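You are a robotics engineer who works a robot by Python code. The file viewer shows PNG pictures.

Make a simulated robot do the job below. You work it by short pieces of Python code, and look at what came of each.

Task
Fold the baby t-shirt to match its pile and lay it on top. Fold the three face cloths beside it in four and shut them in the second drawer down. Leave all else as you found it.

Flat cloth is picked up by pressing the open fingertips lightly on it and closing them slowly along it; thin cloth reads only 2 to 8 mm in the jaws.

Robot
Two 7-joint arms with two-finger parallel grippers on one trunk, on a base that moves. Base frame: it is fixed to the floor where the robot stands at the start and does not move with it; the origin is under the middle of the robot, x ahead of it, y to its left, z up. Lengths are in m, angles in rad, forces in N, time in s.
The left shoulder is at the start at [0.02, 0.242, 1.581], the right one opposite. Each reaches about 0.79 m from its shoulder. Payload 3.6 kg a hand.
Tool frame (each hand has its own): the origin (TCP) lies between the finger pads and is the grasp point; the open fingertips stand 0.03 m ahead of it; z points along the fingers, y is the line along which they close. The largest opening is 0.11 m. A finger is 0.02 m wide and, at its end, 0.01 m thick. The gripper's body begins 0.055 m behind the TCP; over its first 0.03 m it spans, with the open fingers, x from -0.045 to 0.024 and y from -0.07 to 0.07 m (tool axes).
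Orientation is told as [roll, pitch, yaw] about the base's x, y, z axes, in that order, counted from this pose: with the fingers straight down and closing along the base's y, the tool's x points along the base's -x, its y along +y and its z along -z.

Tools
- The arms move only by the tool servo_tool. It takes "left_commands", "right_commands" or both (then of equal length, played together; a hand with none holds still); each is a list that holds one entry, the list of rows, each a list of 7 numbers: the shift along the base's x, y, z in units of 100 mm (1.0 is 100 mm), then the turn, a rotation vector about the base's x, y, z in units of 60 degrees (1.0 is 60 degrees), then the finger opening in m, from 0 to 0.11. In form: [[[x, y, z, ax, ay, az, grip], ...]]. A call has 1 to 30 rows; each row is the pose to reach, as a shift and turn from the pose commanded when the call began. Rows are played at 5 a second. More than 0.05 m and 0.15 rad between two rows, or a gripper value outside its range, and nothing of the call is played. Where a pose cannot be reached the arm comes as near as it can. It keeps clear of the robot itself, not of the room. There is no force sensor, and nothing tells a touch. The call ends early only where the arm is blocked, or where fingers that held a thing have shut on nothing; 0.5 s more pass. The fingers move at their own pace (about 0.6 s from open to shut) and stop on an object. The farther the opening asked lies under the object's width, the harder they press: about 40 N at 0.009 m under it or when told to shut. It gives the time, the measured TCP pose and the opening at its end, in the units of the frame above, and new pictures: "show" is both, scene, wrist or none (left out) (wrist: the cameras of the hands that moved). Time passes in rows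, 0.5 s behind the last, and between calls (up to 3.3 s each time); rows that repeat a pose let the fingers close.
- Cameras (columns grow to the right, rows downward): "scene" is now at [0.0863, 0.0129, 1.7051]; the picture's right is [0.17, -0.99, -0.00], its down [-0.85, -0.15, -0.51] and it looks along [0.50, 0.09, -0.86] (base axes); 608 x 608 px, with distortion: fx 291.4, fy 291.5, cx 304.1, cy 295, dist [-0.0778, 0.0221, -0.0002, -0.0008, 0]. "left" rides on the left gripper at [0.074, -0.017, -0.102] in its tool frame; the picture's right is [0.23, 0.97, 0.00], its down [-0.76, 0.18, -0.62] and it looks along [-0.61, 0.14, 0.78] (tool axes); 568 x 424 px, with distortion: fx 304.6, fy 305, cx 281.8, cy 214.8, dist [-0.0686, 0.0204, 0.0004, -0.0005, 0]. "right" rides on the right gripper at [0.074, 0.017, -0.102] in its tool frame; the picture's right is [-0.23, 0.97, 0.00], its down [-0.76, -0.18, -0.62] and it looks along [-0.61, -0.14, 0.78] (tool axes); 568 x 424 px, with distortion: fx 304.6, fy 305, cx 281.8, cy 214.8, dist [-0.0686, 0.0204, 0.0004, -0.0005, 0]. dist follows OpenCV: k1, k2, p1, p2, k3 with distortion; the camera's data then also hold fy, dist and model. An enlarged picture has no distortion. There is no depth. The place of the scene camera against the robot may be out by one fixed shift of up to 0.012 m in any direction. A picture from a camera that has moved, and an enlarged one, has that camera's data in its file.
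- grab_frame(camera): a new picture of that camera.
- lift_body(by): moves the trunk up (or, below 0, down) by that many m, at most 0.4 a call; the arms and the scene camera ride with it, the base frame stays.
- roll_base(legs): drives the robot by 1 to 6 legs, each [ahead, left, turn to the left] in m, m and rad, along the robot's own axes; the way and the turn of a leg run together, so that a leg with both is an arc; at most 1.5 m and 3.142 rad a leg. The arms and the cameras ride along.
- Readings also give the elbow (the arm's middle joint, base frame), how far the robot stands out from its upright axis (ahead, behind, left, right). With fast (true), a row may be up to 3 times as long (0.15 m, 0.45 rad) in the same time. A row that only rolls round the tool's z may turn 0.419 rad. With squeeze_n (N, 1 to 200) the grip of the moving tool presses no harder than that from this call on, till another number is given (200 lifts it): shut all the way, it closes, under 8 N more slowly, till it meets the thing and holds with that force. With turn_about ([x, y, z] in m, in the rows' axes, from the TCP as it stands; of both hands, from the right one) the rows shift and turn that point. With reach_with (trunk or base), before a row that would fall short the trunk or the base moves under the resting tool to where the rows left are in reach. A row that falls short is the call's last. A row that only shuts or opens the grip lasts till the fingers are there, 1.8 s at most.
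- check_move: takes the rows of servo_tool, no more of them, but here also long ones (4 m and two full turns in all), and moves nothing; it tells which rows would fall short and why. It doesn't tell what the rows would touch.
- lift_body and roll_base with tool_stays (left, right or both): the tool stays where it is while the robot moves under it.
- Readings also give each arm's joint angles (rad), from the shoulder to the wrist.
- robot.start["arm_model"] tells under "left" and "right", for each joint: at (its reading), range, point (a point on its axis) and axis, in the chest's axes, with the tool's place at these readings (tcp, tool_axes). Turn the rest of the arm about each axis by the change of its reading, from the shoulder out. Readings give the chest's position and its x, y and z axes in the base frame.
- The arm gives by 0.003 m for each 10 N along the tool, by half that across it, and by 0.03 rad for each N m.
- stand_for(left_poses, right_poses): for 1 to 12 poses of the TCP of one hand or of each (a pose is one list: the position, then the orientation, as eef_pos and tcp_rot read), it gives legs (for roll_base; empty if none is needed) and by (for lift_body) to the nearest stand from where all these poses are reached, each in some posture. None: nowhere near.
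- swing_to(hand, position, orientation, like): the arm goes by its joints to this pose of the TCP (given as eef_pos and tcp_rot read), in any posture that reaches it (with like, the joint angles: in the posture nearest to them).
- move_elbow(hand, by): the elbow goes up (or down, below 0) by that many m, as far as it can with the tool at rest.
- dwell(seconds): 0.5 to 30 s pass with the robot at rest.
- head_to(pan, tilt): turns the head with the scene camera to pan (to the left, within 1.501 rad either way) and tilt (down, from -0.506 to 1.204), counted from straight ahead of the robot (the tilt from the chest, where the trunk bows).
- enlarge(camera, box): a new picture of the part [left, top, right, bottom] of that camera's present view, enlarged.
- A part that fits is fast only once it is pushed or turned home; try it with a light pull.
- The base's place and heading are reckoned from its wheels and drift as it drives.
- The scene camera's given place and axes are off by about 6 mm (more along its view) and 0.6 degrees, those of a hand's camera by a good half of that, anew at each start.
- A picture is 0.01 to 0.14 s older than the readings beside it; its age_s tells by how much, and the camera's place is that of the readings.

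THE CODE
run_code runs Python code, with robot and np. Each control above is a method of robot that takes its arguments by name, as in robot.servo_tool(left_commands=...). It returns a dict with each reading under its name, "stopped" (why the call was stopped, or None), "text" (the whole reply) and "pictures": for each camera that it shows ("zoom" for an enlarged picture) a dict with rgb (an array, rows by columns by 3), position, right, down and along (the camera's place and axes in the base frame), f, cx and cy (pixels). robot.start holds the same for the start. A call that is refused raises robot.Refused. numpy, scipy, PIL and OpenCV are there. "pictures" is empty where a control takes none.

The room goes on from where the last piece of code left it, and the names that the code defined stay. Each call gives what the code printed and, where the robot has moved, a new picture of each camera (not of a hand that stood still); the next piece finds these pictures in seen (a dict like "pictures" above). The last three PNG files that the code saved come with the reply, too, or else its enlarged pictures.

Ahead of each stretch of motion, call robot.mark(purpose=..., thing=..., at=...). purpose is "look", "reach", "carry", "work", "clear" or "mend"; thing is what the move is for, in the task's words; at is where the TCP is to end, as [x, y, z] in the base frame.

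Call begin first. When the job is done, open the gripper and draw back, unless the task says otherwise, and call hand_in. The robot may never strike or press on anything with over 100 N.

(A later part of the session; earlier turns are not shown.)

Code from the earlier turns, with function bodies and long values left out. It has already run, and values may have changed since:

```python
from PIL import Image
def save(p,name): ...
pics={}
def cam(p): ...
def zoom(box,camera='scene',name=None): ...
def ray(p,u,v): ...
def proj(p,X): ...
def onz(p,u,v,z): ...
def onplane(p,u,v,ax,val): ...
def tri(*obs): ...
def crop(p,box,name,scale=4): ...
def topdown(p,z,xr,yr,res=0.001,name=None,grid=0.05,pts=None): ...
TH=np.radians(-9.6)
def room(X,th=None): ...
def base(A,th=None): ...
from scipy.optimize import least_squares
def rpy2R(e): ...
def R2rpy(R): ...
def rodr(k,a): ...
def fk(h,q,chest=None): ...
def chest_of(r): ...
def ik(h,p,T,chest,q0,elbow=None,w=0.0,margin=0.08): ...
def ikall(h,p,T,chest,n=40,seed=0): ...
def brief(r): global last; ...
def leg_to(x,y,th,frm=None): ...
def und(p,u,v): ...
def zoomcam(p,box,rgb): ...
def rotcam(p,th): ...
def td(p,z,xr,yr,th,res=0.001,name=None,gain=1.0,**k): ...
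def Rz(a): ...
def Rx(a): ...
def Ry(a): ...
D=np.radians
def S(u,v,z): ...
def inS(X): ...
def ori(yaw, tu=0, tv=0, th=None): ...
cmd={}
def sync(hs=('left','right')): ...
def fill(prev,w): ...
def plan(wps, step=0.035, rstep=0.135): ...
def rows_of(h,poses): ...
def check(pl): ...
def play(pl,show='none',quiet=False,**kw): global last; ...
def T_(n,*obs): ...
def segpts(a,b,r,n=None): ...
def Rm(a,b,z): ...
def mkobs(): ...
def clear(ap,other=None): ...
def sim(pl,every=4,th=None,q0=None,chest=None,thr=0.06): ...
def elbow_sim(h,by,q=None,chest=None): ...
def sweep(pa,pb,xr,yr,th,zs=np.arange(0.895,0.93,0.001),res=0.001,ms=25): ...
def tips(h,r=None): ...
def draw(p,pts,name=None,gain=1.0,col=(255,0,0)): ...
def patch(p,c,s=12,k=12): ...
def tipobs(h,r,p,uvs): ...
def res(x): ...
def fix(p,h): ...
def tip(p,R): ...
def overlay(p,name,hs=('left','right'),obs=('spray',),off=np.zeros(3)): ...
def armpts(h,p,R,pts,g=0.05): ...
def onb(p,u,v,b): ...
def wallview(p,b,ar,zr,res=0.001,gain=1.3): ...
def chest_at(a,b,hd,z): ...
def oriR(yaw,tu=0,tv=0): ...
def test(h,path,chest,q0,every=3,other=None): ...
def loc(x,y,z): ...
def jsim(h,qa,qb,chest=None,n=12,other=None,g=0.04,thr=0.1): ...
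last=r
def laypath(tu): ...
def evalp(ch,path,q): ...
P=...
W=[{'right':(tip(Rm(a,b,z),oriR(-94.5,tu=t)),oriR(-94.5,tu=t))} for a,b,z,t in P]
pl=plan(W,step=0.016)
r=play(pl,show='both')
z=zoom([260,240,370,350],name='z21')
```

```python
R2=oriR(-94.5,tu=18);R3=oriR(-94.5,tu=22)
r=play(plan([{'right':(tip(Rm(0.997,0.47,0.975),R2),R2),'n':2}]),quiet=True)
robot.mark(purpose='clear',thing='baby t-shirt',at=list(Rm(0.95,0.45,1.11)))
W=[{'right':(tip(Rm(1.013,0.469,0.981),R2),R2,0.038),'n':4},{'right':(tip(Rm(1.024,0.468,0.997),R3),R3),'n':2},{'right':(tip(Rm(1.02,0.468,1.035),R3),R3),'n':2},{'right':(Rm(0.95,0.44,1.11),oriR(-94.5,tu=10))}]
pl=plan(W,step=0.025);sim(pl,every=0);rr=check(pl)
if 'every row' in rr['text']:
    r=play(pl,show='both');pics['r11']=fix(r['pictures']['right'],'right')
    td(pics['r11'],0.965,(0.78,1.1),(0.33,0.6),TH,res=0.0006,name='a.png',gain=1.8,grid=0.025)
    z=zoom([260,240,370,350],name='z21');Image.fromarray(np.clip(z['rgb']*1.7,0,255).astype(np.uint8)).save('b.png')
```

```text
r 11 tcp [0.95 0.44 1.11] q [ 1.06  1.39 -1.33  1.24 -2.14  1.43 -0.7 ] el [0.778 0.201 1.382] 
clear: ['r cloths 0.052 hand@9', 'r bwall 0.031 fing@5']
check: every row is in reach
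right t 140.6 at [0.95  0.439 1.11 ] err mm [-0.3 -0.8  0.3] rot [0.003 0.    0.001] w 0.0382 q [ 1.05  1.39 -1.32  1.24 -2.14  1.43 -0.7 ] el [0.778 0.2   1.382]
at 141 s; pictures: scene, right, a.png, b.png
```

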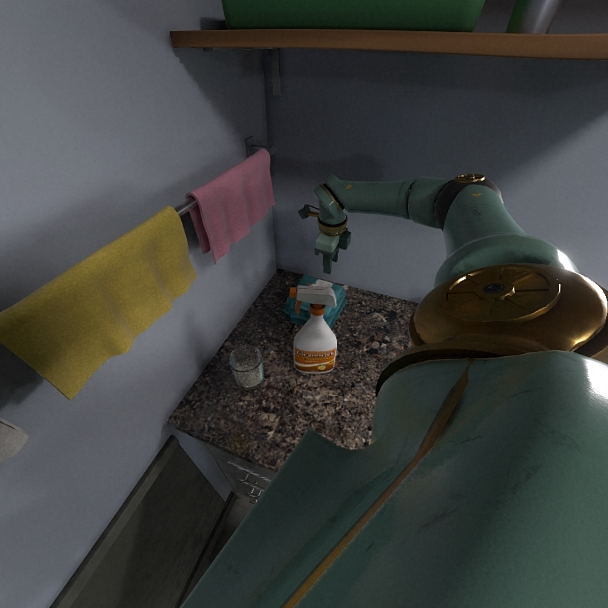

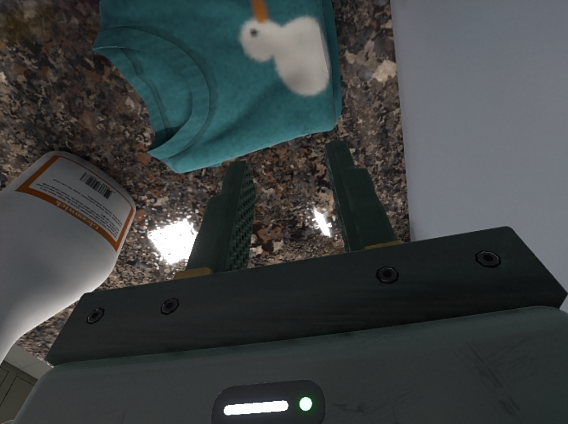

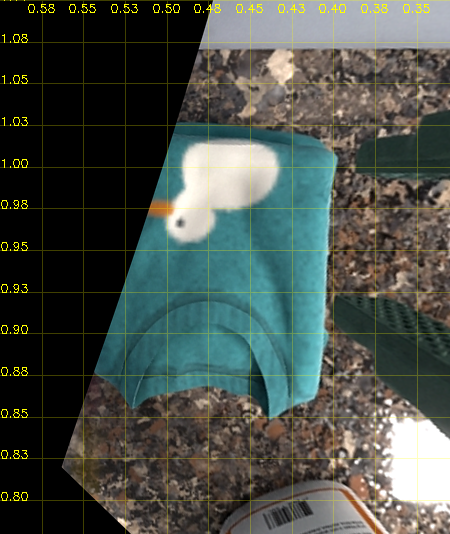

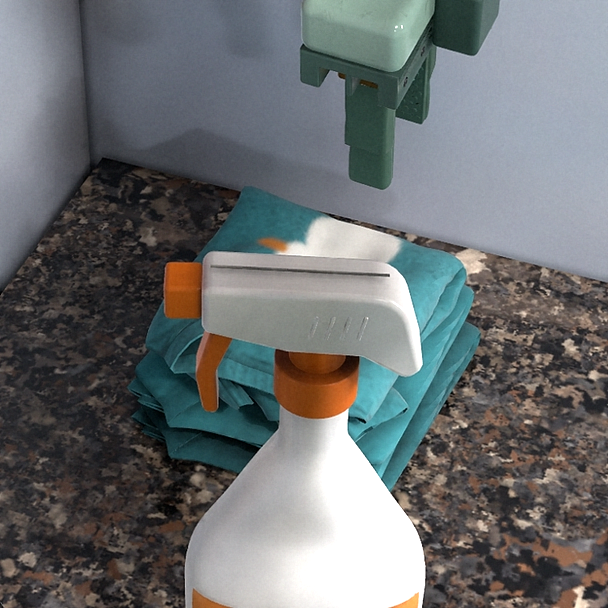

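```python
print(sweep(pics['r11'],pics['z21'],(0.99,1.06),(0.31,0.37),TH,zs=[0.91],ms=30))
zs=dict(pics['z21']);zs['position']=np.array(zs['position'])+Rm(0.012,-0.017,0)
T_('beak root',(zs,286,246),(pics['r11'],262,23))
T_('collar R tip',(zs,358,418),(pics['r11'],148,153))
zr=rotcam(zs,TH)
print(onplane(zr,247,187,1,0.54),onplane(zr,462,262,1,0.403),onplane(zr,473,292,1,0.397), onplane(zr,405,238,1,0.437))
z=zoom([80,0,380,200],'right');Image.fromarray(np.clip(z['rgb']*1.7,0,255).astype(np.uint8)).save('a.png')
```

```text
[(0.91, 0.52, -19, 13)]
beak root [1.043 0.326 0.979] room [0.974 0.495 0.979] S [0.877 0.651 0.979] [0.0015, 0.0015]
collar R tip [0.918 0.279 0.978] room [0.859 0.428 0.978] S [0.775 0.566 0.978] [0.0134, 0.0134]
[1.033 0.54  0.964] [1.021 0.403 0.958] [1.036 0.397 0.923] [1.018 0.437 0.968]
at 141 s; pictures: a.png
```

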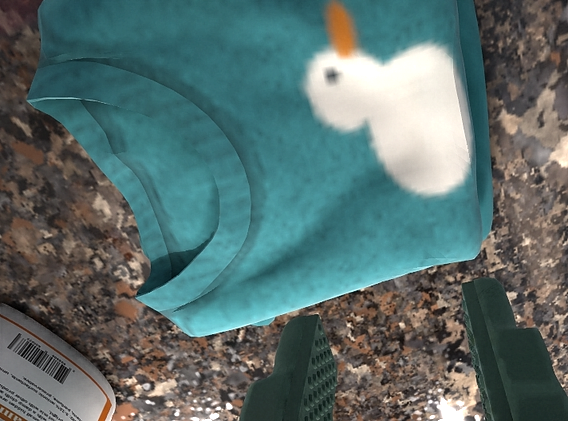

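```python
RS=(0.215,0.15,75);ch=chest_at(*RS,1.418);RB,RZ=0.612,1.357
Rr=oriR(0,tv=22)
def railpose(a,back,R=Rr): return tip(Rm(a,RB,RZ)-R[:,2]*back,R)
for h,a in [('left',0.405),('right',0.61),('left',0.10),('right',0.30)]:
    sols=sorted(ikall(h,railpose(a,0.05),Rr,ch,n=60),key=lambda s:s[1][3][2])
    print(h,a)
    for q,pts in sols:
        if (h=='left' and q[5]<0 and q[0]>0 and q[2]<0) or (h=='right' and q[5]>0 and q[0]>0 and q[2]<0): print('  ',np.round(q,2),room(pts[3]),{k:round(float(v[0]),3) for k,v in clear(armpts(h,railpose(a,0.05),Rr,pts)).items() if v[0]<0.06})
```

```text
left 0.405
   [ 1.74 -0.19 -1.08  1.17  2.32 -2.78  1.1 ] [0.147 0.502 1.476] {'rail': 0.051, 'cloths': 0.04, 'lwall': 0.043}
   [ 1.74 -0.19 -1.08  1.17  2.32 -2.78  1.1 ] [0.147 0.502 1.476] {'rail': 0.051, 'cloths': 0.04, 'lwall': 0.043}
   [ 1.74 -0.19 -1.08  1.17  2.32 -2.78  1.1 ] [0.147 0.502 1.476] {'rail': 0.051, 'cloths': 0.04, 'lwall': 0.043}
   [ 1.74 -0.19 -1.08  1.17  2.32 -2.78  1.1 ] [0.147 0.502 1.476] {'rail': 0.051, 'cloths': 0.04, 'lwall': 0.043}
   [ 1.74 -0.19 -1.08  1.17  2.32 -2.78  1.1 ] [0.147 0.502 1.476] {'rail': 0.051, 'cloths': 0.04, 'lwall': 0.043}
   [ 1.86 -0.15 -1.26  1.17  2.27 -2.47  0.89] [0.134 0.501 1.506] {'rail': 0.051, 'cloths': 0.04, 'lwall': 0.043}
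   [ 2.38 -0.19 -2.04  1.17  2.63 -1.63  0.33] [0.127 0.432 1.621] {'rail': 0.051, 'cloths': 0.04, 'lwall': 0.043}
right 0.61
   [ 1.63  0.77 -1.    1.56 -2.6   2.32 -1.96] [0.71  0.294 1.444] {'rail': 0.051, 'cloths': 0.04, 'lwall': 0.043}
   [ 1.82  0.83 -1.29  1.57 -2.3   2.07 -1.79] [0.717 0.275 1.478] {'rail': 0.051, 'cloths': 0.04, 'shelf': 0.032, 'lwall': 0.043}
   [ 2.05  0.84 -1.63  1.56 -2.02  1.83 -1.68] [0.715 0.257 1.518] {'rail': 0.051, 'cloths': 0.04, 'shelf': 0.005, 'lwall': 0.043}
   [ 2.16  0.83 -1.79  1.56 -1.89  1.73 -1.64] [0.711 0.249 1.536] {'rail': 0.051, 'cloths': 0.04, 'shelf': 0.0, 'lwall': 0.043}
   [ 2.19  0.83 -1.84  1.56 -1.86  1.69 -1.63] [0.71  0.247 1.543] {'rail': 0.051, 'cloths': 0.04, 'shelf': 0.0, 'lwall': 0.043}
   [ 2.41  0.76 -2.18  1.57 -1.58  1.47 -1.6 ] [0.691 0.234 1.585] {'rail': 0.051, 'cloths': 0.04, 'shelf': 0.021, 'lwall': 0.043}
   [ 2.53  0.68 -2.38  1.56 -1.39  1.33 -1.61] [0.674 0.229 1.611] {'rail': 0.051, 'cloths': 0.04, 'shelf': 0.047, 'lwall': 0.043}
   [ 2.58  0.63 -2.48  1.57 -1.28  1.26 -1.63] [0.662 0.227 1.625] {'rail': 0.051, 'cloths': 0.04, 'lwall': 0.043}
left 0.1
   [ 1.75  0.81 -1.07  2.1   2.78 -2.75  1.11] [-0.154  0.512  1.469] {'rail': 0.051, 'cloths': 0.04, 'lwall': 0.043}
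   [ 1.77  0.82 -1.09  2.1   2.76 -2.72  1.09] [-0.156  0.511  1.472] {'rail': 0.051, 'cloths': 0.04, 'lwall': 0.043}
   [ 1.79  0.82 -1.12  2.1   2.73 -2.68  1.04] [-0.158  0.509  1.475] {'rail': 0.051, 'cloths': 0.04, 'lwall': 0.043}
   [ 1.95  0.86 -1.31  2.1   2.57 -2.41  0.83] [-0.169  0.495  1.503] {'rail': 0.051, 'cloths': 0.04, 'lwall': 0.043}
   [ 1.98  0.87 -1.35  2.1   2.55 -2.36  0.79] [-0.172  0.492  1.509] {'rail': 0.051, 'cloths': 0.04, 'lwall': 0.043}
   [ 2.01  0.87 -1.39  2.1   2.54 -2.33  0.76] [-0.173  0.489  1.513] {'rail': 0.051, 'cloths': 0.04, 'lwall': 0.043}
   [ 2.59  0.81 -2.08  2.1   2.41 -1.72  0.35] [-0.177  0.426  1.606] {'rail': 0.051, 'cloths': 0.04, 'lwall': 0.043}
right 0.3
   [ 1.76  0.1  -1.16  1.56 -2.66  2.37 -1.32] [0.54  0.408 1.483] {'rail': 0.051, 'cloths': 0.04, 'lwall': 0.043}
   [ 1.77  0.11 -1.17  1.56 -2.62  2.34 -1.3 ] [0.541 0.406 1.486] {'rail': 0.051, 'cloths': 0.04, 'lwall': 0.043}
   [ 1.83  0.13 -1.25  1.56 -2.48  2.23 -1.21] [0.546 0.401 1.502] {'rail': 0.051, 'cloths': 0.04, 'lwall': 0.043}
   [ 1.88  0.14 -1.3   1.56 -2.38  2.14 -1.16] [0.549 0.396 1.514] {'rail': 0.051, 'cloths': 0.04, 'lwall': 0.043}
   [ 1.89  0.15 -1.31  1.56 -2.37  2.13 -1.15] [0.549 0.395 1.516] {'rail': 0.051, 'cloths': 0.04, 'lwall': 0.043}
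   [ 2.18  0.17 -1.67  1.56 -1.86  1.7  -0.96] [0.546 0.36  1.588] {'rail': 0.051, 'cloths': 0.04, 'lwall': 0.043}
   [ 2.23  0.16 -1.74  1.56 -1.77  1.62 -0.94] [0.542 0.352 1.601] {'rail': 0.051, 'cloths': 0.04, 'lwall': 0.043}
   [ 2.37  0.12 -1.92  1.56 -1.53  1.43 -0.92] [0.526 0.331 1.631] {'rail': 0.051, 'cloths': 0.04, 'lwall': 0.043}
   [ 2.38  0.12 -1.93  1.56 -1.52  1.42 -0.92] [0.525 0.33  1.633] {'rail': 0.051, 'cloths': 0.04, 'lwall': 0.043}
   [ 2.75 -0.13 -2.42  1.56 -0.71  1.01 -1.18] [0.434 0.268 1.69 ] {'rail': 0.051, 'cloths': 0.04, 'lwall': 0.043}
at 141 s; pictures: none, as the robot has not moved
```

```python
plR=plan([{'right':(Rm(0.86,0.31,1.15),oriR(-75,tu=12),0.045)},{'right':(Rm(0.68,0.29,1.19),oriR(-25,tu=5,tv=10))},{'right':(Rm(0.60,0.40,1.24),oriR(0,tv=22))}])
q=sim(plR,every=4,thr=0.08)
RS=(0.19,0.13,65);ch=chest_at(*RS,1.57)
p,R,pts,_=fk('right',q['right'],ch);print('right after ride',room(p),room(pts[3]),{k:round(float(v[0]),3) for k,v in clear(armpts('right',p,R,pts)).items() if v[0]<0.1})
test('right',[(p,R,0.045),(railpose(0.61,0.07),Rr),(railpose(0.61,-0.008),Rr)],ch,q['right'],every=4)
qL,e1,e2,pts=ik('left',railpose(0.405,0.1),Rr,ch,[1.5,0,-1.2,1.4,2.0,-2.0,0.9]);print(qL,e1,room(pts[3]))
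jsim('left',last['left_joint angles'],qL,chest=ch,other=q['right'])
```

```text
r 0 tcp [0.932 0.414 1.118] q [ 1.02  1.5  -1.34  1.42 -2.14  1.4  -0.67] el [0.777 0.168 1.398] 
r 4 tcp [0.86 0.31 1.15] q [ 0.97  1.92 -1.42  1.98 -2.13  1.25 -0.69] el [0.743 0.065 1.469] 
r 8 tcp [0.757 0.299 1.173] q [ 0.96  2.12 -1.44  2.38 -2.16  1.13 -0.9 ] el [0.711 0.026 1.503] 
r 10 tcp [0.706 0.293 1.184] q [ 0.92  2.18 -1.41  2.48 -2.08  1.05 -1.1 ] el [0.701 0.021 1.518] ERR 0.014 0.029
r 11 tcp [0.68 0.29 1.19] q [ 0.88  2.19 -1.38  2.48 -1.97  1.01 -1.27] el [0.699 0.022 1.525] ERR 0.031 0.062
r 12 tcp [0.664 0.312 1.2  ] q [ 0.87  2.13 -1.28  2.48 -1.94  1.03 -1.31] el [0.711 0.034 1.519] ERR 0.038 0.079
r 13 tcp [0.648 0.334 1.21 ] q [ 0.85  2.06 -1.18  2.48 -1.92  1.07 -1.35] el [0.723 0.049 1.511] ERR 0.044 0.091
r 14 tcp [0.632 0.356 1.22 ] q [ 0.82  1.99 -1.06  2.48 -1.92  1.12 -1.37] el [0.737 0.067 1.5  ] ERR 0.048 0.099
r 15 tcp [0.616 0.378 1.23 ] q [ 0.77  1.89 -0.92  2.48 -1.93  1.19 -1.39] el [0.75  0.087 1.487] ERR 0.049 0.102
r 16 tcp [0.6  0.4  1.24] q [ 0.71  1.79 -0.77  2.48 -1.97  1.28 -1.4 ] el [0.762 0.111 1.468] ERR 0.048 0.101
clear: ['r spray 0.026 fing@9', 'r shelf 0.002 upper@14']
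right after ride [0.625 0.244 1.396] [ 0.691 -0.098  1.619] {'shelf': 0.038}
r 0 tcp [0.624 0.277 1.402] q [ 0.68  1.59 -0.64  2.42 -2.1   1.5  -1.44] el [ 0.711 -0.064  1.577] 
r 4 tcp [0.618 0.409 1.423] q [ 1.03  1.   -0.79  2.06 -2.52  2.01 -1.71] el [0.717 0.093 1.492] 
r 8 tcp [0.612 0.541 1.444] q [ 1.28  0.63 -0.96  1.55 -2.63  2.   -1.9 ] el [0.677 0.212 1.51 ] 
r 12 tcp [0.61  0.604 1.377] q [ 1.22  0.44 -0.97  1.23 -2.67  1.79 -1.95] el [0.637 0.253 1.484] 
clear: ['r rail 0.001 fing@12', 'r cloths -0.006 fing@12', 'r shelf -0.006 upper@1', 'r lwall 0.023 fing@12']
[ 1.66   0.051 -1.412  1.4    2.078 -2.29   0.978] 1.1577078411623914e-05 [0.122 0.527 1.602]
0.00 [-0.002  0.359  1.128] dir [ 0.01  0.01 -1.  ] el [-0.171  0.121  1.328] {}
0.09 [0.078 0.387 1.128] dir [ 0.17 -0.01 -0.98] el [-0.14   0.167  1.292] {}
0.18 [0.154 0.411 1.143] dir [ 0.3  -0.04 -0.95] el [-0.105  0.219  1.27 ] {}
0.27 [0.222 0.431 1.169] dir [ 0.39 -0.08 -0.92] el [-0.069  0.274  1.262] {}
0.36 [0.28  0.445 1.202] dir [ 0.43 -0.12 -0.9 ] el [-0.033  0.329  1.267] {'rail': (0.097, 'wrist'), 'cloths': (0.084, 'wrist')}
0.45 [0.326 0.454 1.238] dir [ 0.42 -0.14 -0.9 ] el [0.002 0.382 1.287] {'rail': (0.089, 'wrist'), 'cloths': (0.076, 'hand')}
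0.55 [0.361 0.463 1.273] dir [ 0.39 -0.13 -0.91] el [0.034 0.429 1.319] {'rail': (0.079, 'hand'), 'cloths': (0.067, 'hand')}
0.64 [0.385 0.474 1.307] dir [ 0.33 -0.08 -0.94] el [0.062 0.47  1.362] {'rail': (0.075, 'hand'), 'cloths': (0.063, 'hand')}
0.73 [0.401 0.49  1.342] dir [ 0.25 -0.   -0.97] el [0.086 0.501 1.415] {'rail': (0.071, 'upper'), 'cloths': (0.059, 'upper')}
0.82 [0.409 0.511 1.38 ] dir [ 0.17  0.11 -0.98] el [0.104 0.521 1.474] {'rail': (0.064, 'fing'), 'cloths': (0.051, 'fing'), 'lwall': (0.096, 'upper')}
0.91 [0.41  0.536 1.424] dir [ 0.08  0.24 -0.97] el [0.116 0.53  1.537] {'rail': (0.06, 'fing'), 'cloths': (0.047, 'fing'), 'lwall': (0.087, 'upper')}
1.00 [0.405 0.563 1.478] dir [-0.    0.37 -0.93] el [0.122 0.527 1.602] {'rail': (0.098, 'fing'), 'cloths': (0.087, 'fing'), 'lwall': (0.066, 'fing')}
at 141 s; pictures: none, as the robot has not moved
```

```python
robot.mark(purpose='reach',thing='yellow face cloth',at=list(railpose(0.61,-0.008)))
plR=plan([{'right':(Rm(0.89,0.36,1.15),oriR(-80,tu=12),0.045)},{'right':(Rm(0.83,0.31,1.17),oriR(-65,tu=10))}])
q=sim(plR,every=0,thr=0.08)['right']
r=play(plR)
p2=Rm(RS[0],RS[1],0);r=robot.roll_base(legs=[leg_to(p2[0],p2[1],TH+D(RS[2]))],tool_stays='right');brief(r);sync()
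plR=plan([{'right':(Rm(0.70,0.32,1.25),oriR(-30,tu=5,tv=12))},{'right':(Rm(0.615,0.46,1.29),oriR(0,tv=22))}])
q=sim(plR,every=3,thr=0.08)
p,R,pts,_=fk('right',q['right'],ch);print('right after ride',room(p),room(pts[3]),{k:round(float(v[0]),3) for k,v in clear(armpts('right',p,R,pts)).items() if v[0]<0.1})
```

```text
r 6 tcp [0.83 0.31 1.17] q [ 1.    1.97 -1.39  2.09 -2.12  1.33 -0.85] el [0.736 0.053 1.476] 
clear: ['r spray 0.053 hand@4', 'r cloths 0.078 hand@0', 'r shelf 0.024 upper@6']
right t 142.5 at [0.83 0.31 1.17] err mm [0.3 0.5 0. ] rot [-0.002  0.001 -0.001] w 0.0451 q [ 1.02  1.97 -1.4   2.09 -2.13  1.34 -0.86] el [0.736 0.052 1.474]
t 145.3 stopped None
  left [0.0571, 0.3553, 0.9746] [0.0, 0.0, -0.087] w 0.0256 q [-0.735, 0.267, -0.012, 2.395, 0.838, -1.983, -0.194] el [-0.1489, 0.1529, 1.1791]
  right [0.8709, 0.1647, 1.1696] [0.157, -0.077, -1.316] w 0.0451 q [1.094, 1.264, -1.136, 1.585, -2.466, 1.829, -1.145] el [0.7221, -0.0929, 1.372]
    trunk travel left (down, up): [-0.532, 0.231]
    robot x, y, heading: [0.2089, 0.0985, 0.958]
    stands out: [0.52, 0.33, 0.38, 0.59]
    chest position: [0.2109, 0.103, 1.4188]
    chest axes: [[0.5717, 0.8202, -0.0187], [-0.8204, 0.5718, 0.0001], [0.0108, 0.0153, 0.9998]]
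    head pan, tilt: [-0.948, 0.75]
r 0 tcp [0.805 0.31  1.186] q [ 1.1   1.3  -1.12  1.71 -2.44  1.83 -1.18] el [0.727 0.017 1.379] 
r 3 tcp [0.726 0.318 1.234] q [ 1.15  1.38 -1.07  2.01 -2.34  1.83 -1.32] el [ 0.726 -0.002  1.395] 
r 6 tcp [0.666 0.376 1.266] q [ 1.24  1.21 -1.06  2.05 -2.36  1.88 -1.49] el [0.729 0.05  1.386] 
r 9 tcp [0.615 0.46  1.29 ] q [ 1.35  0.94 -1.1   1.91 -2.38  1.85 -1.69] el [0.718 0.132 1.382] 
clear: ['r spray 0.031 fing@2']
right after ride [0.614 0.458 1.449] [0.718 0.129 1.537] {'shelf': -0.006}
at 145 s; pictures: scene, right, left
```

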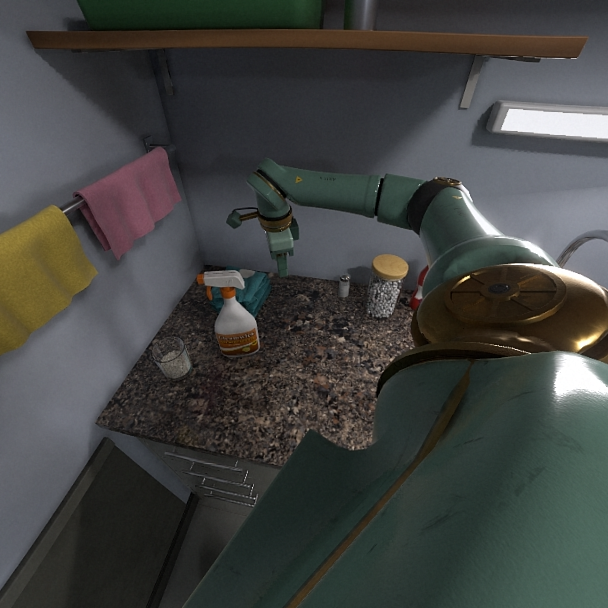

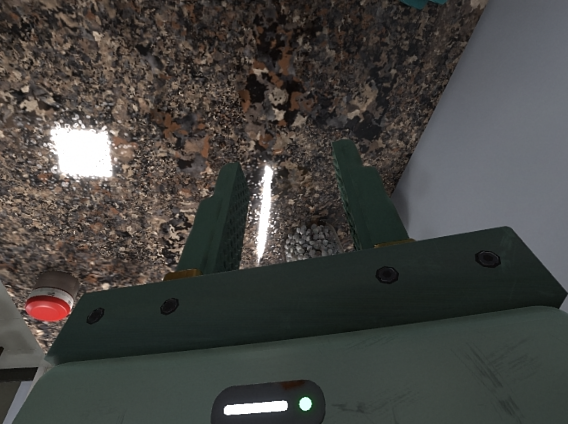

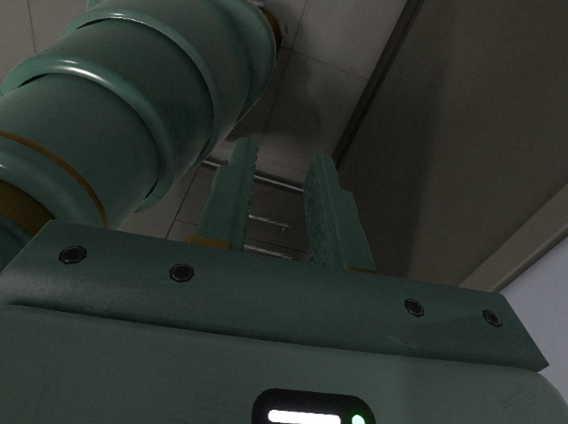

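```python
plR=plan([{'right':(Rm(0.70,0.31,1.26),oriR(-30,tu=5,tv=12))},{'right':(Rm(0.57,0.51,1.33),oriR(0,tv=22))}])
q=sim(plR,every=0,thr=0.08);ch=chest_at(0.189,0.132,64.5,1.52)
p,R,pts,_=fk('right',q['right'],ch);print('right after ride',room(p),room(pts[3]),{k:round(float(v[0]),3) for k,v in clear(armpts('right',p,R,pts)).items() if v[0]<0.1})
r=play(plR)
if not r['bad'] and room(r['right_elbow'])[0]<0.70:
    r=robot.lift_body(by=0.1);brief(r);sync()
    r=robot.head_to(pan=0.05,tilt=0.45);last=r;pics['s8']=r['pictures']['scene']
    qL,e1,e2,pts=ik('left',railpose(0.405,0.09),Rr,chest_of(last),[1.7,0,-1.45,1.4,2.1,-2.2,0.9]);print(qL,e1,room(pts[3]))
    jsim('left',last['left_joint angles'],qL)
```

```text
r 12 tcp [0.57 0.51 1.33] q [ 1.48  0.72 -1.14  1.77 -2.44  1.97 -1.68] el [0.694 0.198 1.403] 
clear: ['r spray 0.039 fing@2', 'r rail 0.062 fing@12', 'r cloths 0.046 fing@12']
right after ride [0.571 0.507 1.436] [0.693 0.194 1.507] {'rail': 0.09, 'cloths': 0.077, 'shelf': 0.029}
right t 148.5 at [0.571 0.51  1.33 ] err mm [ 0.9  0.2 -0.1] rot [-0.004  0.003 -0.001] w 0.0451 q [ 1.49  0.73 -1.16  1.77 -2.42  1.96 -1.66] el [0.695 0.199 1.406]
t 150.3 stopped None
  left [0.0573, 0.356, 1.0743] [0.0, -0.002, -0.087] w 0.0256 q [-0.682, 0.635, -0.22, 2.386, 0.904, -1.855, 0.124] el [-0.206, 0.2422, 1.3041]
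  right [0.6478, 0.4087, 1.4291] [0.38, 0.004, -0.171] w 0.0451 q [1.695, 0.763, -1.456, 1.744, -2.171, 1.709, -1.536] el [0.717, 0.066, 1.551]
    trunk travel left (down, up): [-0.632, 0.131]
    robot x, y, heading: [0.209, 0.0986, 0.958]
    stands out: [0.55, 0.33, 0.49, 0.5]
    chest position: [0.2085, 0.0992, 1.5186]
    chest axes: [[0.5716, 0.8205, -0.0046], [-0.8206, 0.5716, 0.0], [0.0026, 0.0038, 1.0]]
    head pan, tilt: [-0.948, 0.75]
[ 1.795  0.046 -1.456  1.341  2.188 -2.261  0.932] 0.00010592220651612041 [0.122 0.522 1.591]
0.00 [-0.003  0.36   1.075] dir [ 0.  0. -1.] el [-0.244  0.204  1.304] {}
0.09 [0.057 0.384 1.069] dir [ 0.11 -0.04 -0.99] el [-0.209  0.238  1.268] {}
0.18 [0.118 0.409 1.075] dir [ 0.2  -0.08 -0.98] el [-0.17   0.281  1.244] {}
0.27 [0.178 0.433 1.094] dir [ 0.26 -0.11 -0.96] el [-0.129  0.328  1.234] {'cloths': (0.096, 'wrist')}
0.36 [0.233 0.455 1.122] dir [ 0.29 -0.13 -0.95] el [-0.086  0.377  1.238] {'rail': (0.09, 'wrist'), 'cloths': (0.07, 'wrist')}
0.45 [0.281 0.475 1.157] dir [ 0.3  -0.14 -0.94] el [-0.043  0.425  1.258] {'rail': (0.062, 'wrist'), 'cloths': (0.049, 'wrist')}
0.55 [0.321 0.492 1.198] dir [ 0.28 -0.12 -0.95] el [-0.003  0.468  1.291] {'rail': (0.05, 'wrist'), 'cloths': (0.037, 'wrist')}
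0.64 [0.353 0.509 1.243] dir [ 0.24 -0.07 -0.97] el [0.034 0.502 1.337] {'rail': (0.042, 'hand'), 'cloths': (0.027, 'hand'), 'lwall': (0.099, 'hand')}
0.73 [0.377 0.524 1.291] dir [ 0.18  0.01 -0.98] el [0.065 0.527 1.394] {'rail': (0.03, 'hand'), 'cloths': (0.018, 'hand'), 'other': (0.091, 'wrist'), 'lwall': (0.09, 'hand')}
0.82 [0.393 0.54  1.344] dir [ 0.12  0.11 -0.99] el [0.091 0.539 1.457] {'rail': (0.036, 'fing'), 'cloths': (0.021, 'fing'), 'other': (0.053, 'wrist'), 'lwall': (0.078, 'upper')}
0.91 [0.402 0.555 1.403] dir [ 0.06  0.24 -0.97] el [0.11  0.538 1.524] {'rail': (0.032, 'fing'), 'cloths': (0.019, 'fing'), 'other': (0.031, 'wrist'), 'lwall': (0.076, 'fing')}
1.00 [0.405 0.567 1.468] dir [-0.    0.37 -0.93] el [0.122 0.522 1.591] {'rail': (0.089, 'fing'), 'cloths': (0.077, 'fing'), 'other': (0.018, 'hand'), 'lwall': (0.062, 'fing')}
at 152 s; pictures: scene, right, left
```

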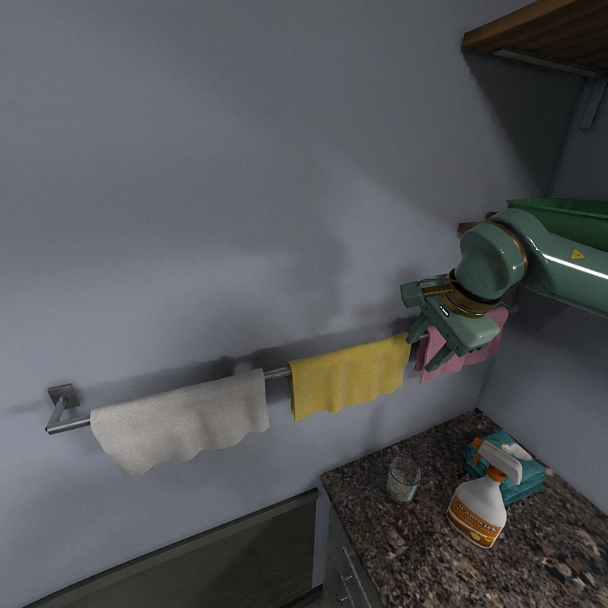

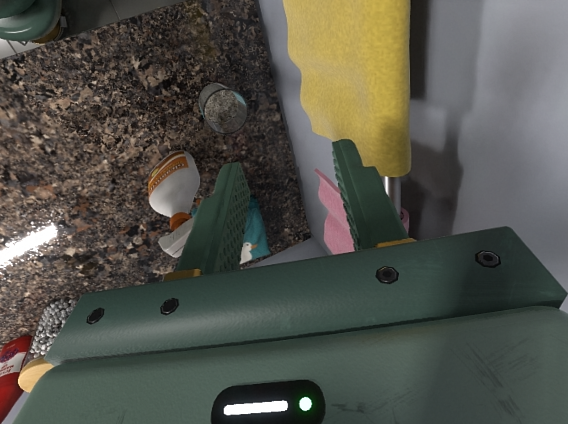

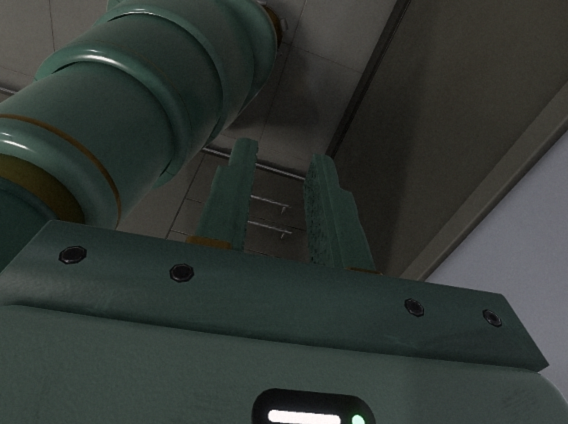

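```python
pics['r12']=fix(seen['right'],'right')
pt=Rm(0.37,0.49,1.45)
qL,e1,e2,pts=ik('left',pt,Rr,chest_of(last),qL);print(qL,e1,room(pts[3]))
jsim('left',last['left_joint angles'],qL,n=9)
```

```text
[ 1.864  0.109 -1.531  1.708  2.305 -2.215  1.224] 8.809055492476603e-06 [0.102 0.527 1.609]
0.00 [-0.003  0.36   1.075] dir [ 0.  0. -1.] el [-0.244  0.204  1.304] {}
0.12 [0.091 0.392 1.084] dir [ 0.19 -0.05 -0.98] el [-0.196  0.257  1.258] {}
0.25 [0.179 0.419 1.117] dir [ 0.32 -0.09 -0.94] el [-0.141  0.322  1.237] {}
0.38 [0.254 0.437 1.167] dir [ 0.39 -0.14 -0.91] el [-0.084  0.391  1.244] {'rail': (0.099, 'wrist'), 'cloths': (0.087, 'wrist')}
0.50 [0.309 0.447 1.223] dir [ 0.38 -0.15 -0.91] el [-0.028  0.456  1.28 ] {'rail': (0.092, 'wrist'), 'cloths': (0.079, 'wrist')}
0.62 [0.346 0.453 1.278] dir [ 0.32 -0.11 -0.94] el [0.021 0.508 1.342] {'rail': (0.049, 'upper'), 'cloths': (0.041, 'upper')}
0.75 [0.366 0.461 1.332] dir [ 0.23  0.   -0.97] el [0.061 0.54  1.423] {'rail': (0.043, 'upper'), 'cloths': (0.03, 'upper'), 'other': (0.097, 'wrist'), 'lwall': (0.077, 'upper')}
0.88 [0.373 0.474 1.387] dir [ 0.12  0.18 -0.98] el [0.088 0.547 1.516] {'cloths': (0.088, 'fing'), 'other': (0.067, 'wrist'), 'lwall': (0.07, 'upper')}
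1.00 [0.37 0.49 1.45] dir [-0.    0.37 -0.93] el [0.102 0.527 1.609] {'other': (0.054, 'hand'), 'lwall': (0.09, 'upper')}
at 152 s; pictures: none, as the robot has not moved
```

```python
z=zoom([255,290,455,440],name='z22');z2=fix(zoom([320,110,450,240],'right'),'right');pics['zr4']=z2
```

```text
at 152 s; pictures: 170_zoom.png, 171_zoom.png
```

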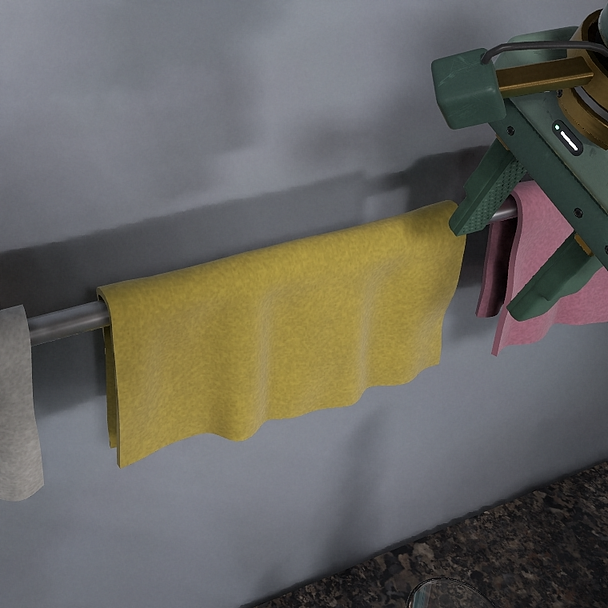

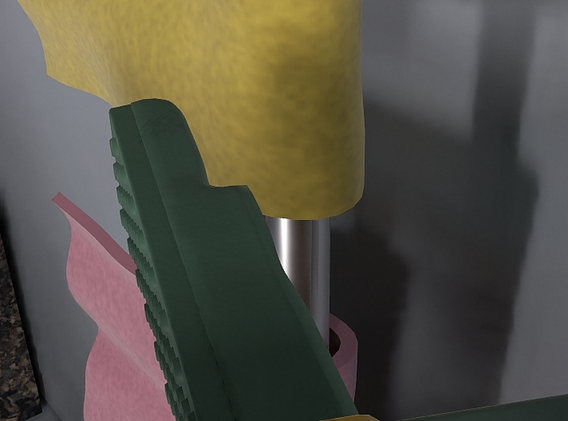

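```python
cmd['right']=(cmd['right'][0],cmd['right'][1],0.045)
pl=plan([{'right':(Rm(0.60,0.565,1.445),Rr,0.05)},{'right':(railpose(0.61,0.05),Rr,0.05)}],step=0.025);sim(pl,every=0)
r=play(pl,show='wrist');pics['r13']=fix(r['pictures']['right'],'right')
pt=Rm(0.40,0.49,1.45)
qL,e1,e2,pts=ik('left',pt,Rr,chest_of(last),qL);jsim('left',last['left_joint angles'],qL,n=9)
robot.mark(purpose='reach',thing='yellow face cloth',at=list(railpose(0.405,-0.008)))
r=robot.swing_to(hand='left',position=list(map(float,pt)),orientation=list(map(float,R2rpy(Rr))),like=list(map(float,qL)));brief(r);sync(('left',))
pics['l12']=fix(robot.grab_frame(camera='left')['pictures']['left'],'left');save(pics['l12'],'a.png')
```

```text
r 3 tcp [0.61  0.582 1.431] q [ 1.69  0.58 -1.47  1.32 -2.13  1.66 -1.77] el [0.666 0.232 1.554] 
clear: ['r rail 0.051 fing@3', 'r cloths 0.040 fing@3', 'r shelf 0.019 upper@0', 'r lwall 0.043 fing@3']
right t 153.4 at [0.609 0.581 1.433] err mm [-0.9 -1.1  1.5] rot [0.001 0.002 0.009] w 0.0512 q [ 1.7   0.59 -1.48  1.32 -2.12  1.66 -1.77] el [0.667 0.232 1.555]
0.00 [-0.003  0.359  1.075] dir [ 0. -0. -1.] el [-0.244  0.203  1.304] {}
0.12 [0.089 0.389 1.079] dir [ 0.18 -0.06 -0.98] el [-0.194  0.253  1.257] {}
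0.25 [0.18  0.417 1.108] dir [ 0.31 -0.11 -0.94] el [-0.136  0.317  1.234] {}
0.38 [0.259 0.436 1.155] dir [ 0.37 -0.16 -0.91] el [-0.075  0.385  1.24 ] {'rail': (0.098, 'wrist'), 'cloths': (0.084, 'wrist')}
0.50 [0.32  0.447 1.211] dir [ 0.37 -0.17 -0.91] el [-0.016  0.45   1.275] {'rail': (0.086, 'wrist'), 'cloths': (0.073, 'wrist')}
0.62 [0.362 0.454 1.269] dir [ 0.31 -0.13 -0.94] el [0.037 0.501 1.337] {'rail': (0.057, 'upper'), 'cloths': (0.045, 'upper')}
0.75 [0.387 0.462 1.325] dir [ 0.21 -0.01 -0.98] el [0.08  0.531 1.418] {'rail': (0.047, 'upper'), 'cloths': (0.034, 'upper'), 'lwall': (0.086, 'upper')}
0.88 [0.399 0.475 1.384] dir [ 0.11  0.17 -0.98] el [0.111 0.536 1.51 ] {'rail': (0.099, 'fing'), 'cloths': (0.087, 'fing'), 'other': (0.095, 'hand'), 'lwall': (0.081, 'upper')}
1.00 [0.4  0.49 1.45] dir [-0.    0.37 -0.93] el [0.128 0.514 1.603] {'other': (0.074, 'hand')}
t 157.8 stopped None
  left [0.4766, 0.4168, 1.4491] [0.384, 0.0, -0.171] w 0.0256 q [1.878, 0.021, -1.559, 1.576, 2.274, -2.164, 1.147] el [0.2099, 0.485, 1.6117]
  right [0.6984, 0.472, 1.4318] [0.385, 0.002, -0.161] w 0.0512 q [1.698, 0.585, -1.478, 1.319, -2.119, 1.655, -1.773] el [0.696, 0.1171, 1.5551]
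    trunk travel left (down, up): [-0.632, 0.131]
    robot x, y, heading: [0.209, 0.0986, 0.958]
    stands out: [0.63, 0.33, 0.3, 0.46]
    chest position: [0.2086, 0.099, 1.5188]
    chest axes: [[0.5716, 0.8205, -0.0044], [-0.8205, 0.5716, 0.0003], [0.0028, 0.0035, 1.0]]
    head pan, tilt: [0.052, 0.449]
at 158 s; pictures: scene, right, left, a.png
```

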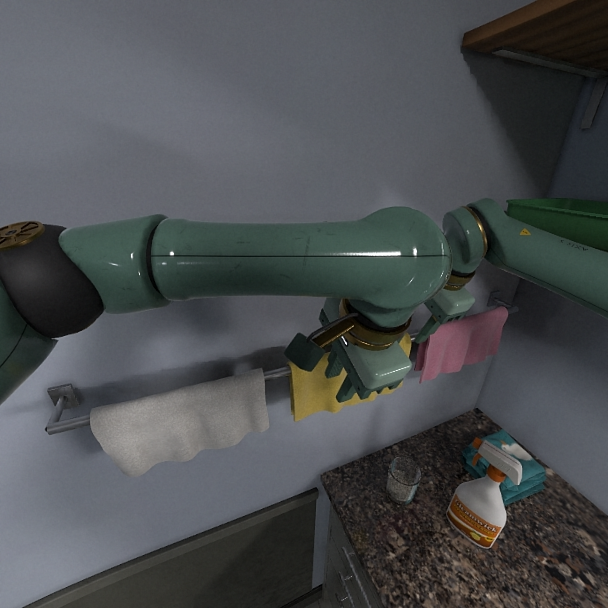

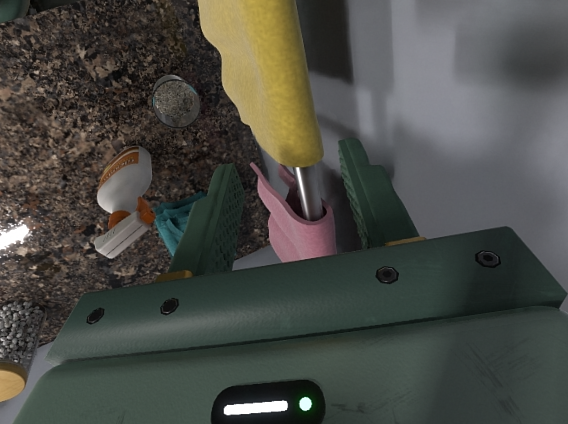

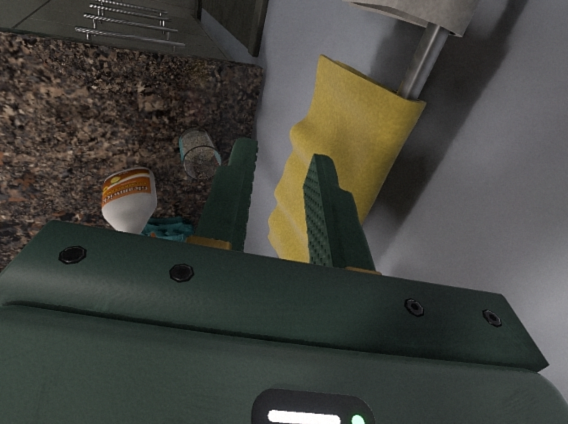

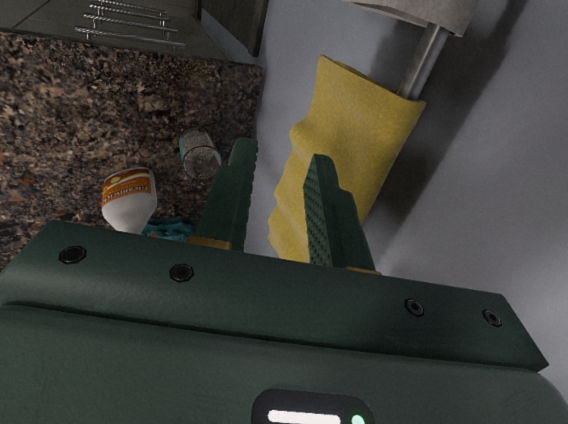

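```python
pics['zl5']=fix(zoom([370,10,480,120],'left'),'left')
cmd['left']=(cmd['left'][0],cmd['left'][1],0.026)
pl=plan([{'left':(Rm(0.402,0.56,1.445),Rr,0.045)},{'left':(railpose(0.405,0.05),Rr,0.05)}],step=0.025);sim(pl,every=0)
r=play(pl,show='wrist');pics['l13']=fix(r['pictures']['left'],'left')
pics['zl6']=fix(zoom([270,0,420,150],'left'),'left');pics['zr5']=fix(zoom([240,130,370,260],'right'),'right')
```

```text
l 4 tcp [0.405 0.582 1.431] q [ 1.73  0.07 -1.49  1.35  2.07 -2.17  0.86] el [0.119 0.529 1.57 ] 
clear: ['l rail 0.051 fing@4', 'l cloths 0.040 fing@4', 'l other 0.056 wrist@4', 'l lwall 0.043 fing@4']
left t 160.0 at [0.405 0.581 1.432] err mm [-0.3 -0.9  1. ] rot [-0.002  0.002  0.006] w 0.0507 q [ 1.75  0.06 -1.52  1.35  2.09 -2.15  0.86] el [0.119 0.528 1.575]
at 160 s; pictures: scene, left, 176_zoom.png, 178_zoom.png, 179_zoom.png
```

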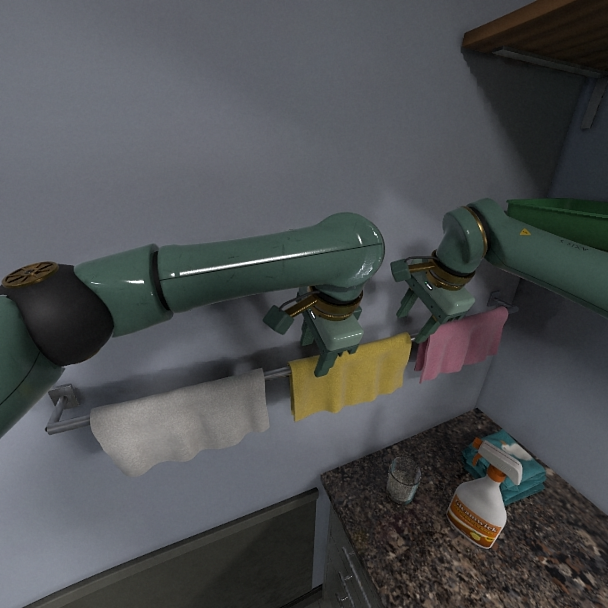

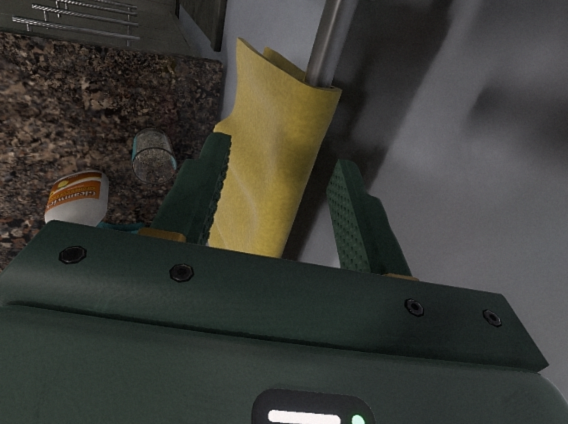

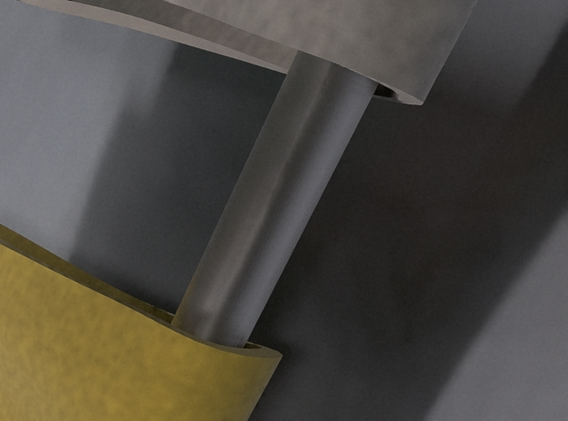

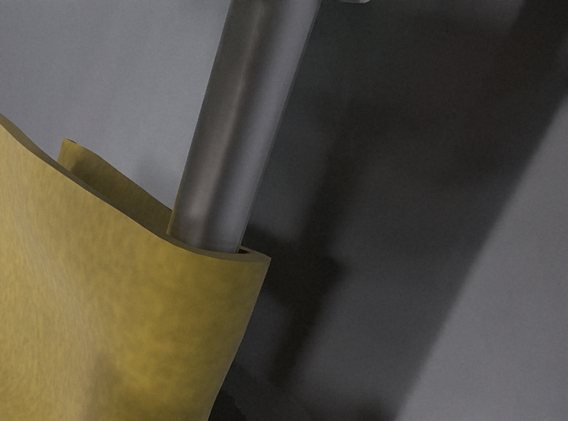

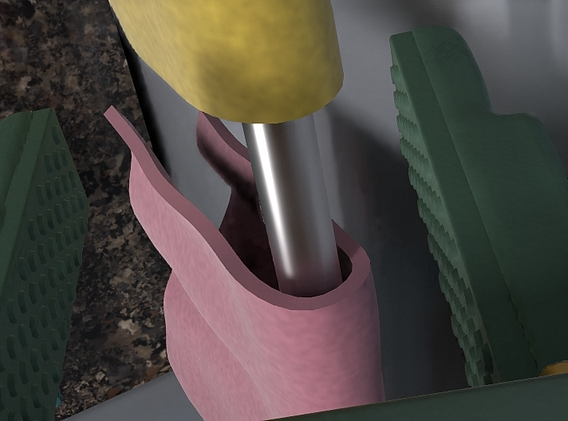

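```python
def railfit(obs,x0=(0.612,1.357,0.007)):
    L=[]
    for p,u,v,s in obs:
        o,d=ray(rotcam(p,TH),u,v);d2=d[1:]/np.linalg.norm(d[1:]);L.append((o[1:],np.array([-d2[1],d2[0]]),s))
    f=lambda x:[n@(x[:2]-o)+s*x[2] for o,n,s in L]
    r=least_squares(f,x0);return np.round(r.x,4),np.round(r.fun*1000,1)
P=pics
print('left',railfit([(P['zl5'],298,51,-1),(P['zl5'],172,322,-1),(P['zl5'],378,83,1),(P['zl5'],245,347,1),(P['zl6'],230,0,-1),(P['zl6'],169,230,-1),(P['zl6'],322,0,1),(P['zl6'],238,252,1)]))
print('right',railfit([(P['zr4'],265,217,-1),(P['zr4'],331,218,1),(P['zr4'],330,350,1),(P['zr5'],243,123,-1),(P['zr5'],279,290,-1),(P['zr5'],313,112,1),(P['zr5'],341,280,1)]))
T_('yellow near top',(P['zl5'],283,353),(P['zl6'],271,258))
T_('yellow near front corner',(P['l12'],322,55),(P['l13'],239,38))
T_('pink front corner',(P['zr4'],56,196),(P['zr5'],108,109))
T_('yellow far top',(P['zr4'],310,220),(P['zr5'],268,124))
print(onb(P['zl6'],70,139,0.62),onb(P['zl6'],70,139,0.625))
```

```text
left (array([0.624, 1.363, 0.008]), array([-0.3,  0.1,  0.1,  0.1,  0.1,  0.1, -0.3,  0.2]))
right (array([0.618, 1.356, 0.008]), array([ 0.2, -0.1, -0.1, -0.4,  0.2, -0.2,  0.4]))
yellow near top [0.475 0.564 1.373] room [0.374 0.635 1.373] S [0.263 0.689 1.373] [0.0006, 0.0006]
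yellow near front corner [0.473 0.536 1.254] room [0.377 0.607 1.254] S [0.271 0.662 1.254] [0.0005, 0.0005]
pink front corner [0.777 0.48  1.228] room [0.686 0.603 1.228] S [0.576 0.709 1.228] [0.0002, 0.0002]
yellow far top [0.725 0.497 1.369] room [0.632 0.611 1.369] S [0.521 0.708 1.369] [0.0003, 0.0003]
[0.374 0.62  1.286] [0.376 0.625 1.274]
at 160 s; pictures: none, as the robot has not moved
```

```python
RAIL={'left':(0.624,1.363),'right':(0.618,1.356)}
def rp(h,a,back,R=Rr): return tip(Rm(a,*RAIL[h])-R[:,2]*back,R)
aL,aR=0.403,0.605
W=[{'left':(rp('left',aL,0.028),Rr,0.044),'right':(rp('right',aR,0.028),Rr,0.044),'n':2},{'left':(rp('left',aL,-0.006),),'right':(rp('right',aR,-0.006),),'n':3}]
pl=plan(W,step=0.015);sim(pl,every=0)
r=play(pl,show='wrist')
```

```text
l 4 tcp [0.403 0.615 1.385] q [ 1.62  0.08 -1.5   1.28  1.91 -2.06  0.73] el [0.115 0.535 1.536] 
r 4 tcp [0.605 0.609 1.378] q [ 1.59  0.5  -1.48  1.21 -2.14  1.54 -1.75] el [0.652 0.254 1.527] 
clear: ['l rail 0.007 fing@4', 'l cloths -0.005 fing@4', 'l other 0.054 wrist@2', 'l lwall 0.013 fing@4', 'r rail 0.006 fing@4', 'r cloths -0.001 fing@4', 'r shelf 0.046 upper@0', 'r other 0.054 hand@2', 'r lwall 0.019 fing@4']
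left t 161.9 at [0.403 0.614 1.386] err mm [-0.  -0.7  0.9] rot [-0.002  0.004  0.006] w 0.0437 q [ 1.64  0.08 -1.51  1.28  1.92 -2.06  0.74] el [0.115 0.535 1.539]
right t 161.9 at [0.605 0.609 1.379] err mm [-0.1  0.1  1.1] rot [0.    0.002 0.009] w 0.0442 q [ 1.6   0.51 -1.49  1.21 -2.13  1.54 -1.76] el [0.652 0.252 1.528]
at 162 s; pictures: scene, right, left
```

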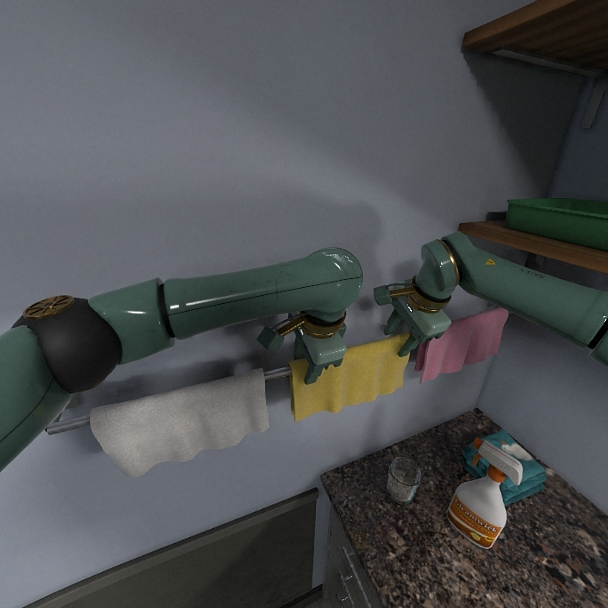

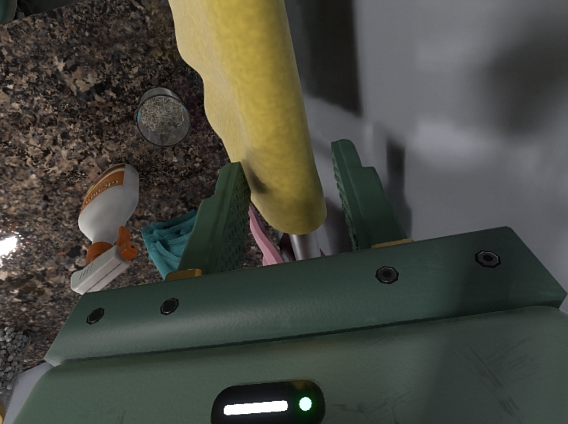

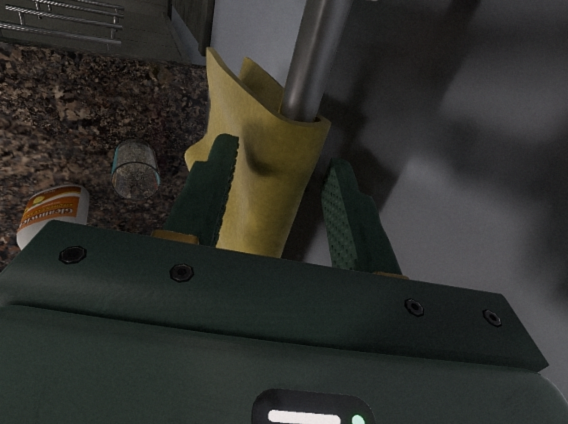

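```python
r=play(plan([{'left':(None,None,0.0),'right':(None,None,0.0),'n':1}]),show='wrist',squeeze_n=12)
```

```text
left t 164.1 at [0.403 0.614 1.386] err mm [-0.2 -1.   0.8] rot [0.001 0.003 0.004] w 0.0217 q [ 1.64  0.08 -1.51  1.29  1.92 -2.06  0.74] el [0.115 0.534 1.539]
right t 164.1 at [0.604 0.608 1.38 ] err mm [-0.6 -0.7  1.4] rot [ 0.007 -0.001  0.002] w 0.0216 q [ 1.6   0.51 -1.48  1.23 -2.14  1.54 -1.74] el [0.653 0.251 1.528]
at 164 s; pictures: scene, right, left
```

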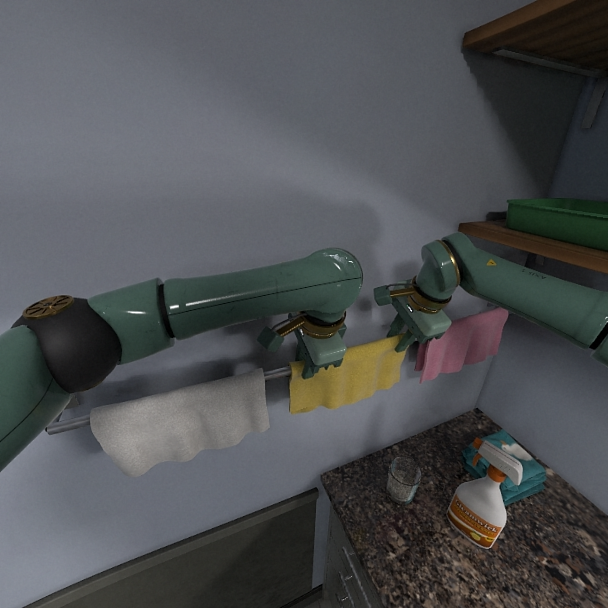

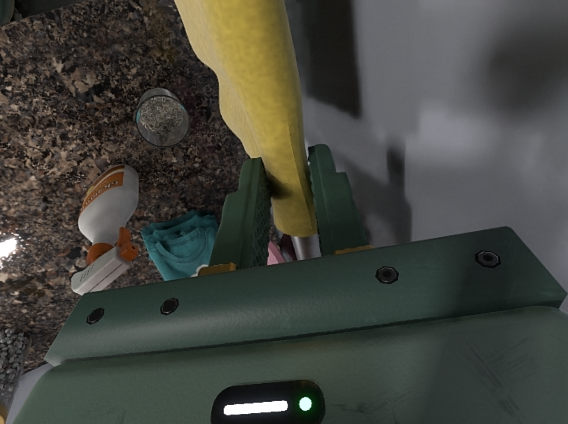

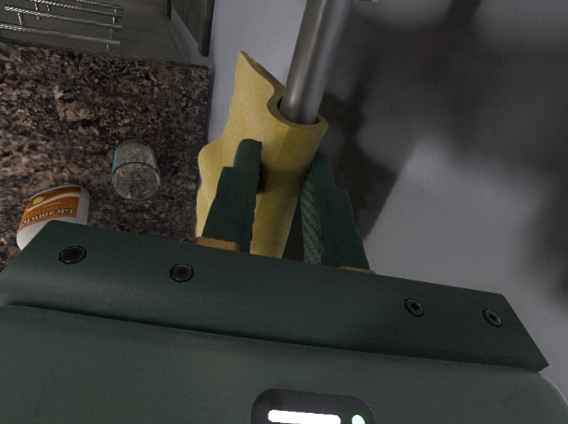

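```python
robot.mark(purpose='carry',thing='yellow face cloth off the rail to the counter',at=list(Rm(0.68,0.16,0.95)))
W=[{'left':(rp('left',aL,0.018),),'right':(rp('right',aR,0.018),),'n':10},{'left':(rp('left',aL,0.03),),'right':(rp('right',aR,0.03),),'n':3}]
r=play(plan(W),show='both')
```

```text
left t 167.0 at [0.403 0.6   1.42 ] err mm [-0.3 -1.3  1.3] rot [0.    0.001 0.004] w 0.0061 q [ 1.71  0.08 -1.51  1.31  2.03 -2.12  0.79] el [0.115 0.531 1.563]
right t 167.0 at [0.604 0.594 1.413] err mm [-1.  -1.2  1.8] rot [ 0.006 -0.006  0.002] w 0.0057 q [ 1.67  0.55 -1.49  1.29 -2.13  1.6  -1.74] el [0.66  0.24  1.547]
at 167 s; pictures: scene, right, left
```

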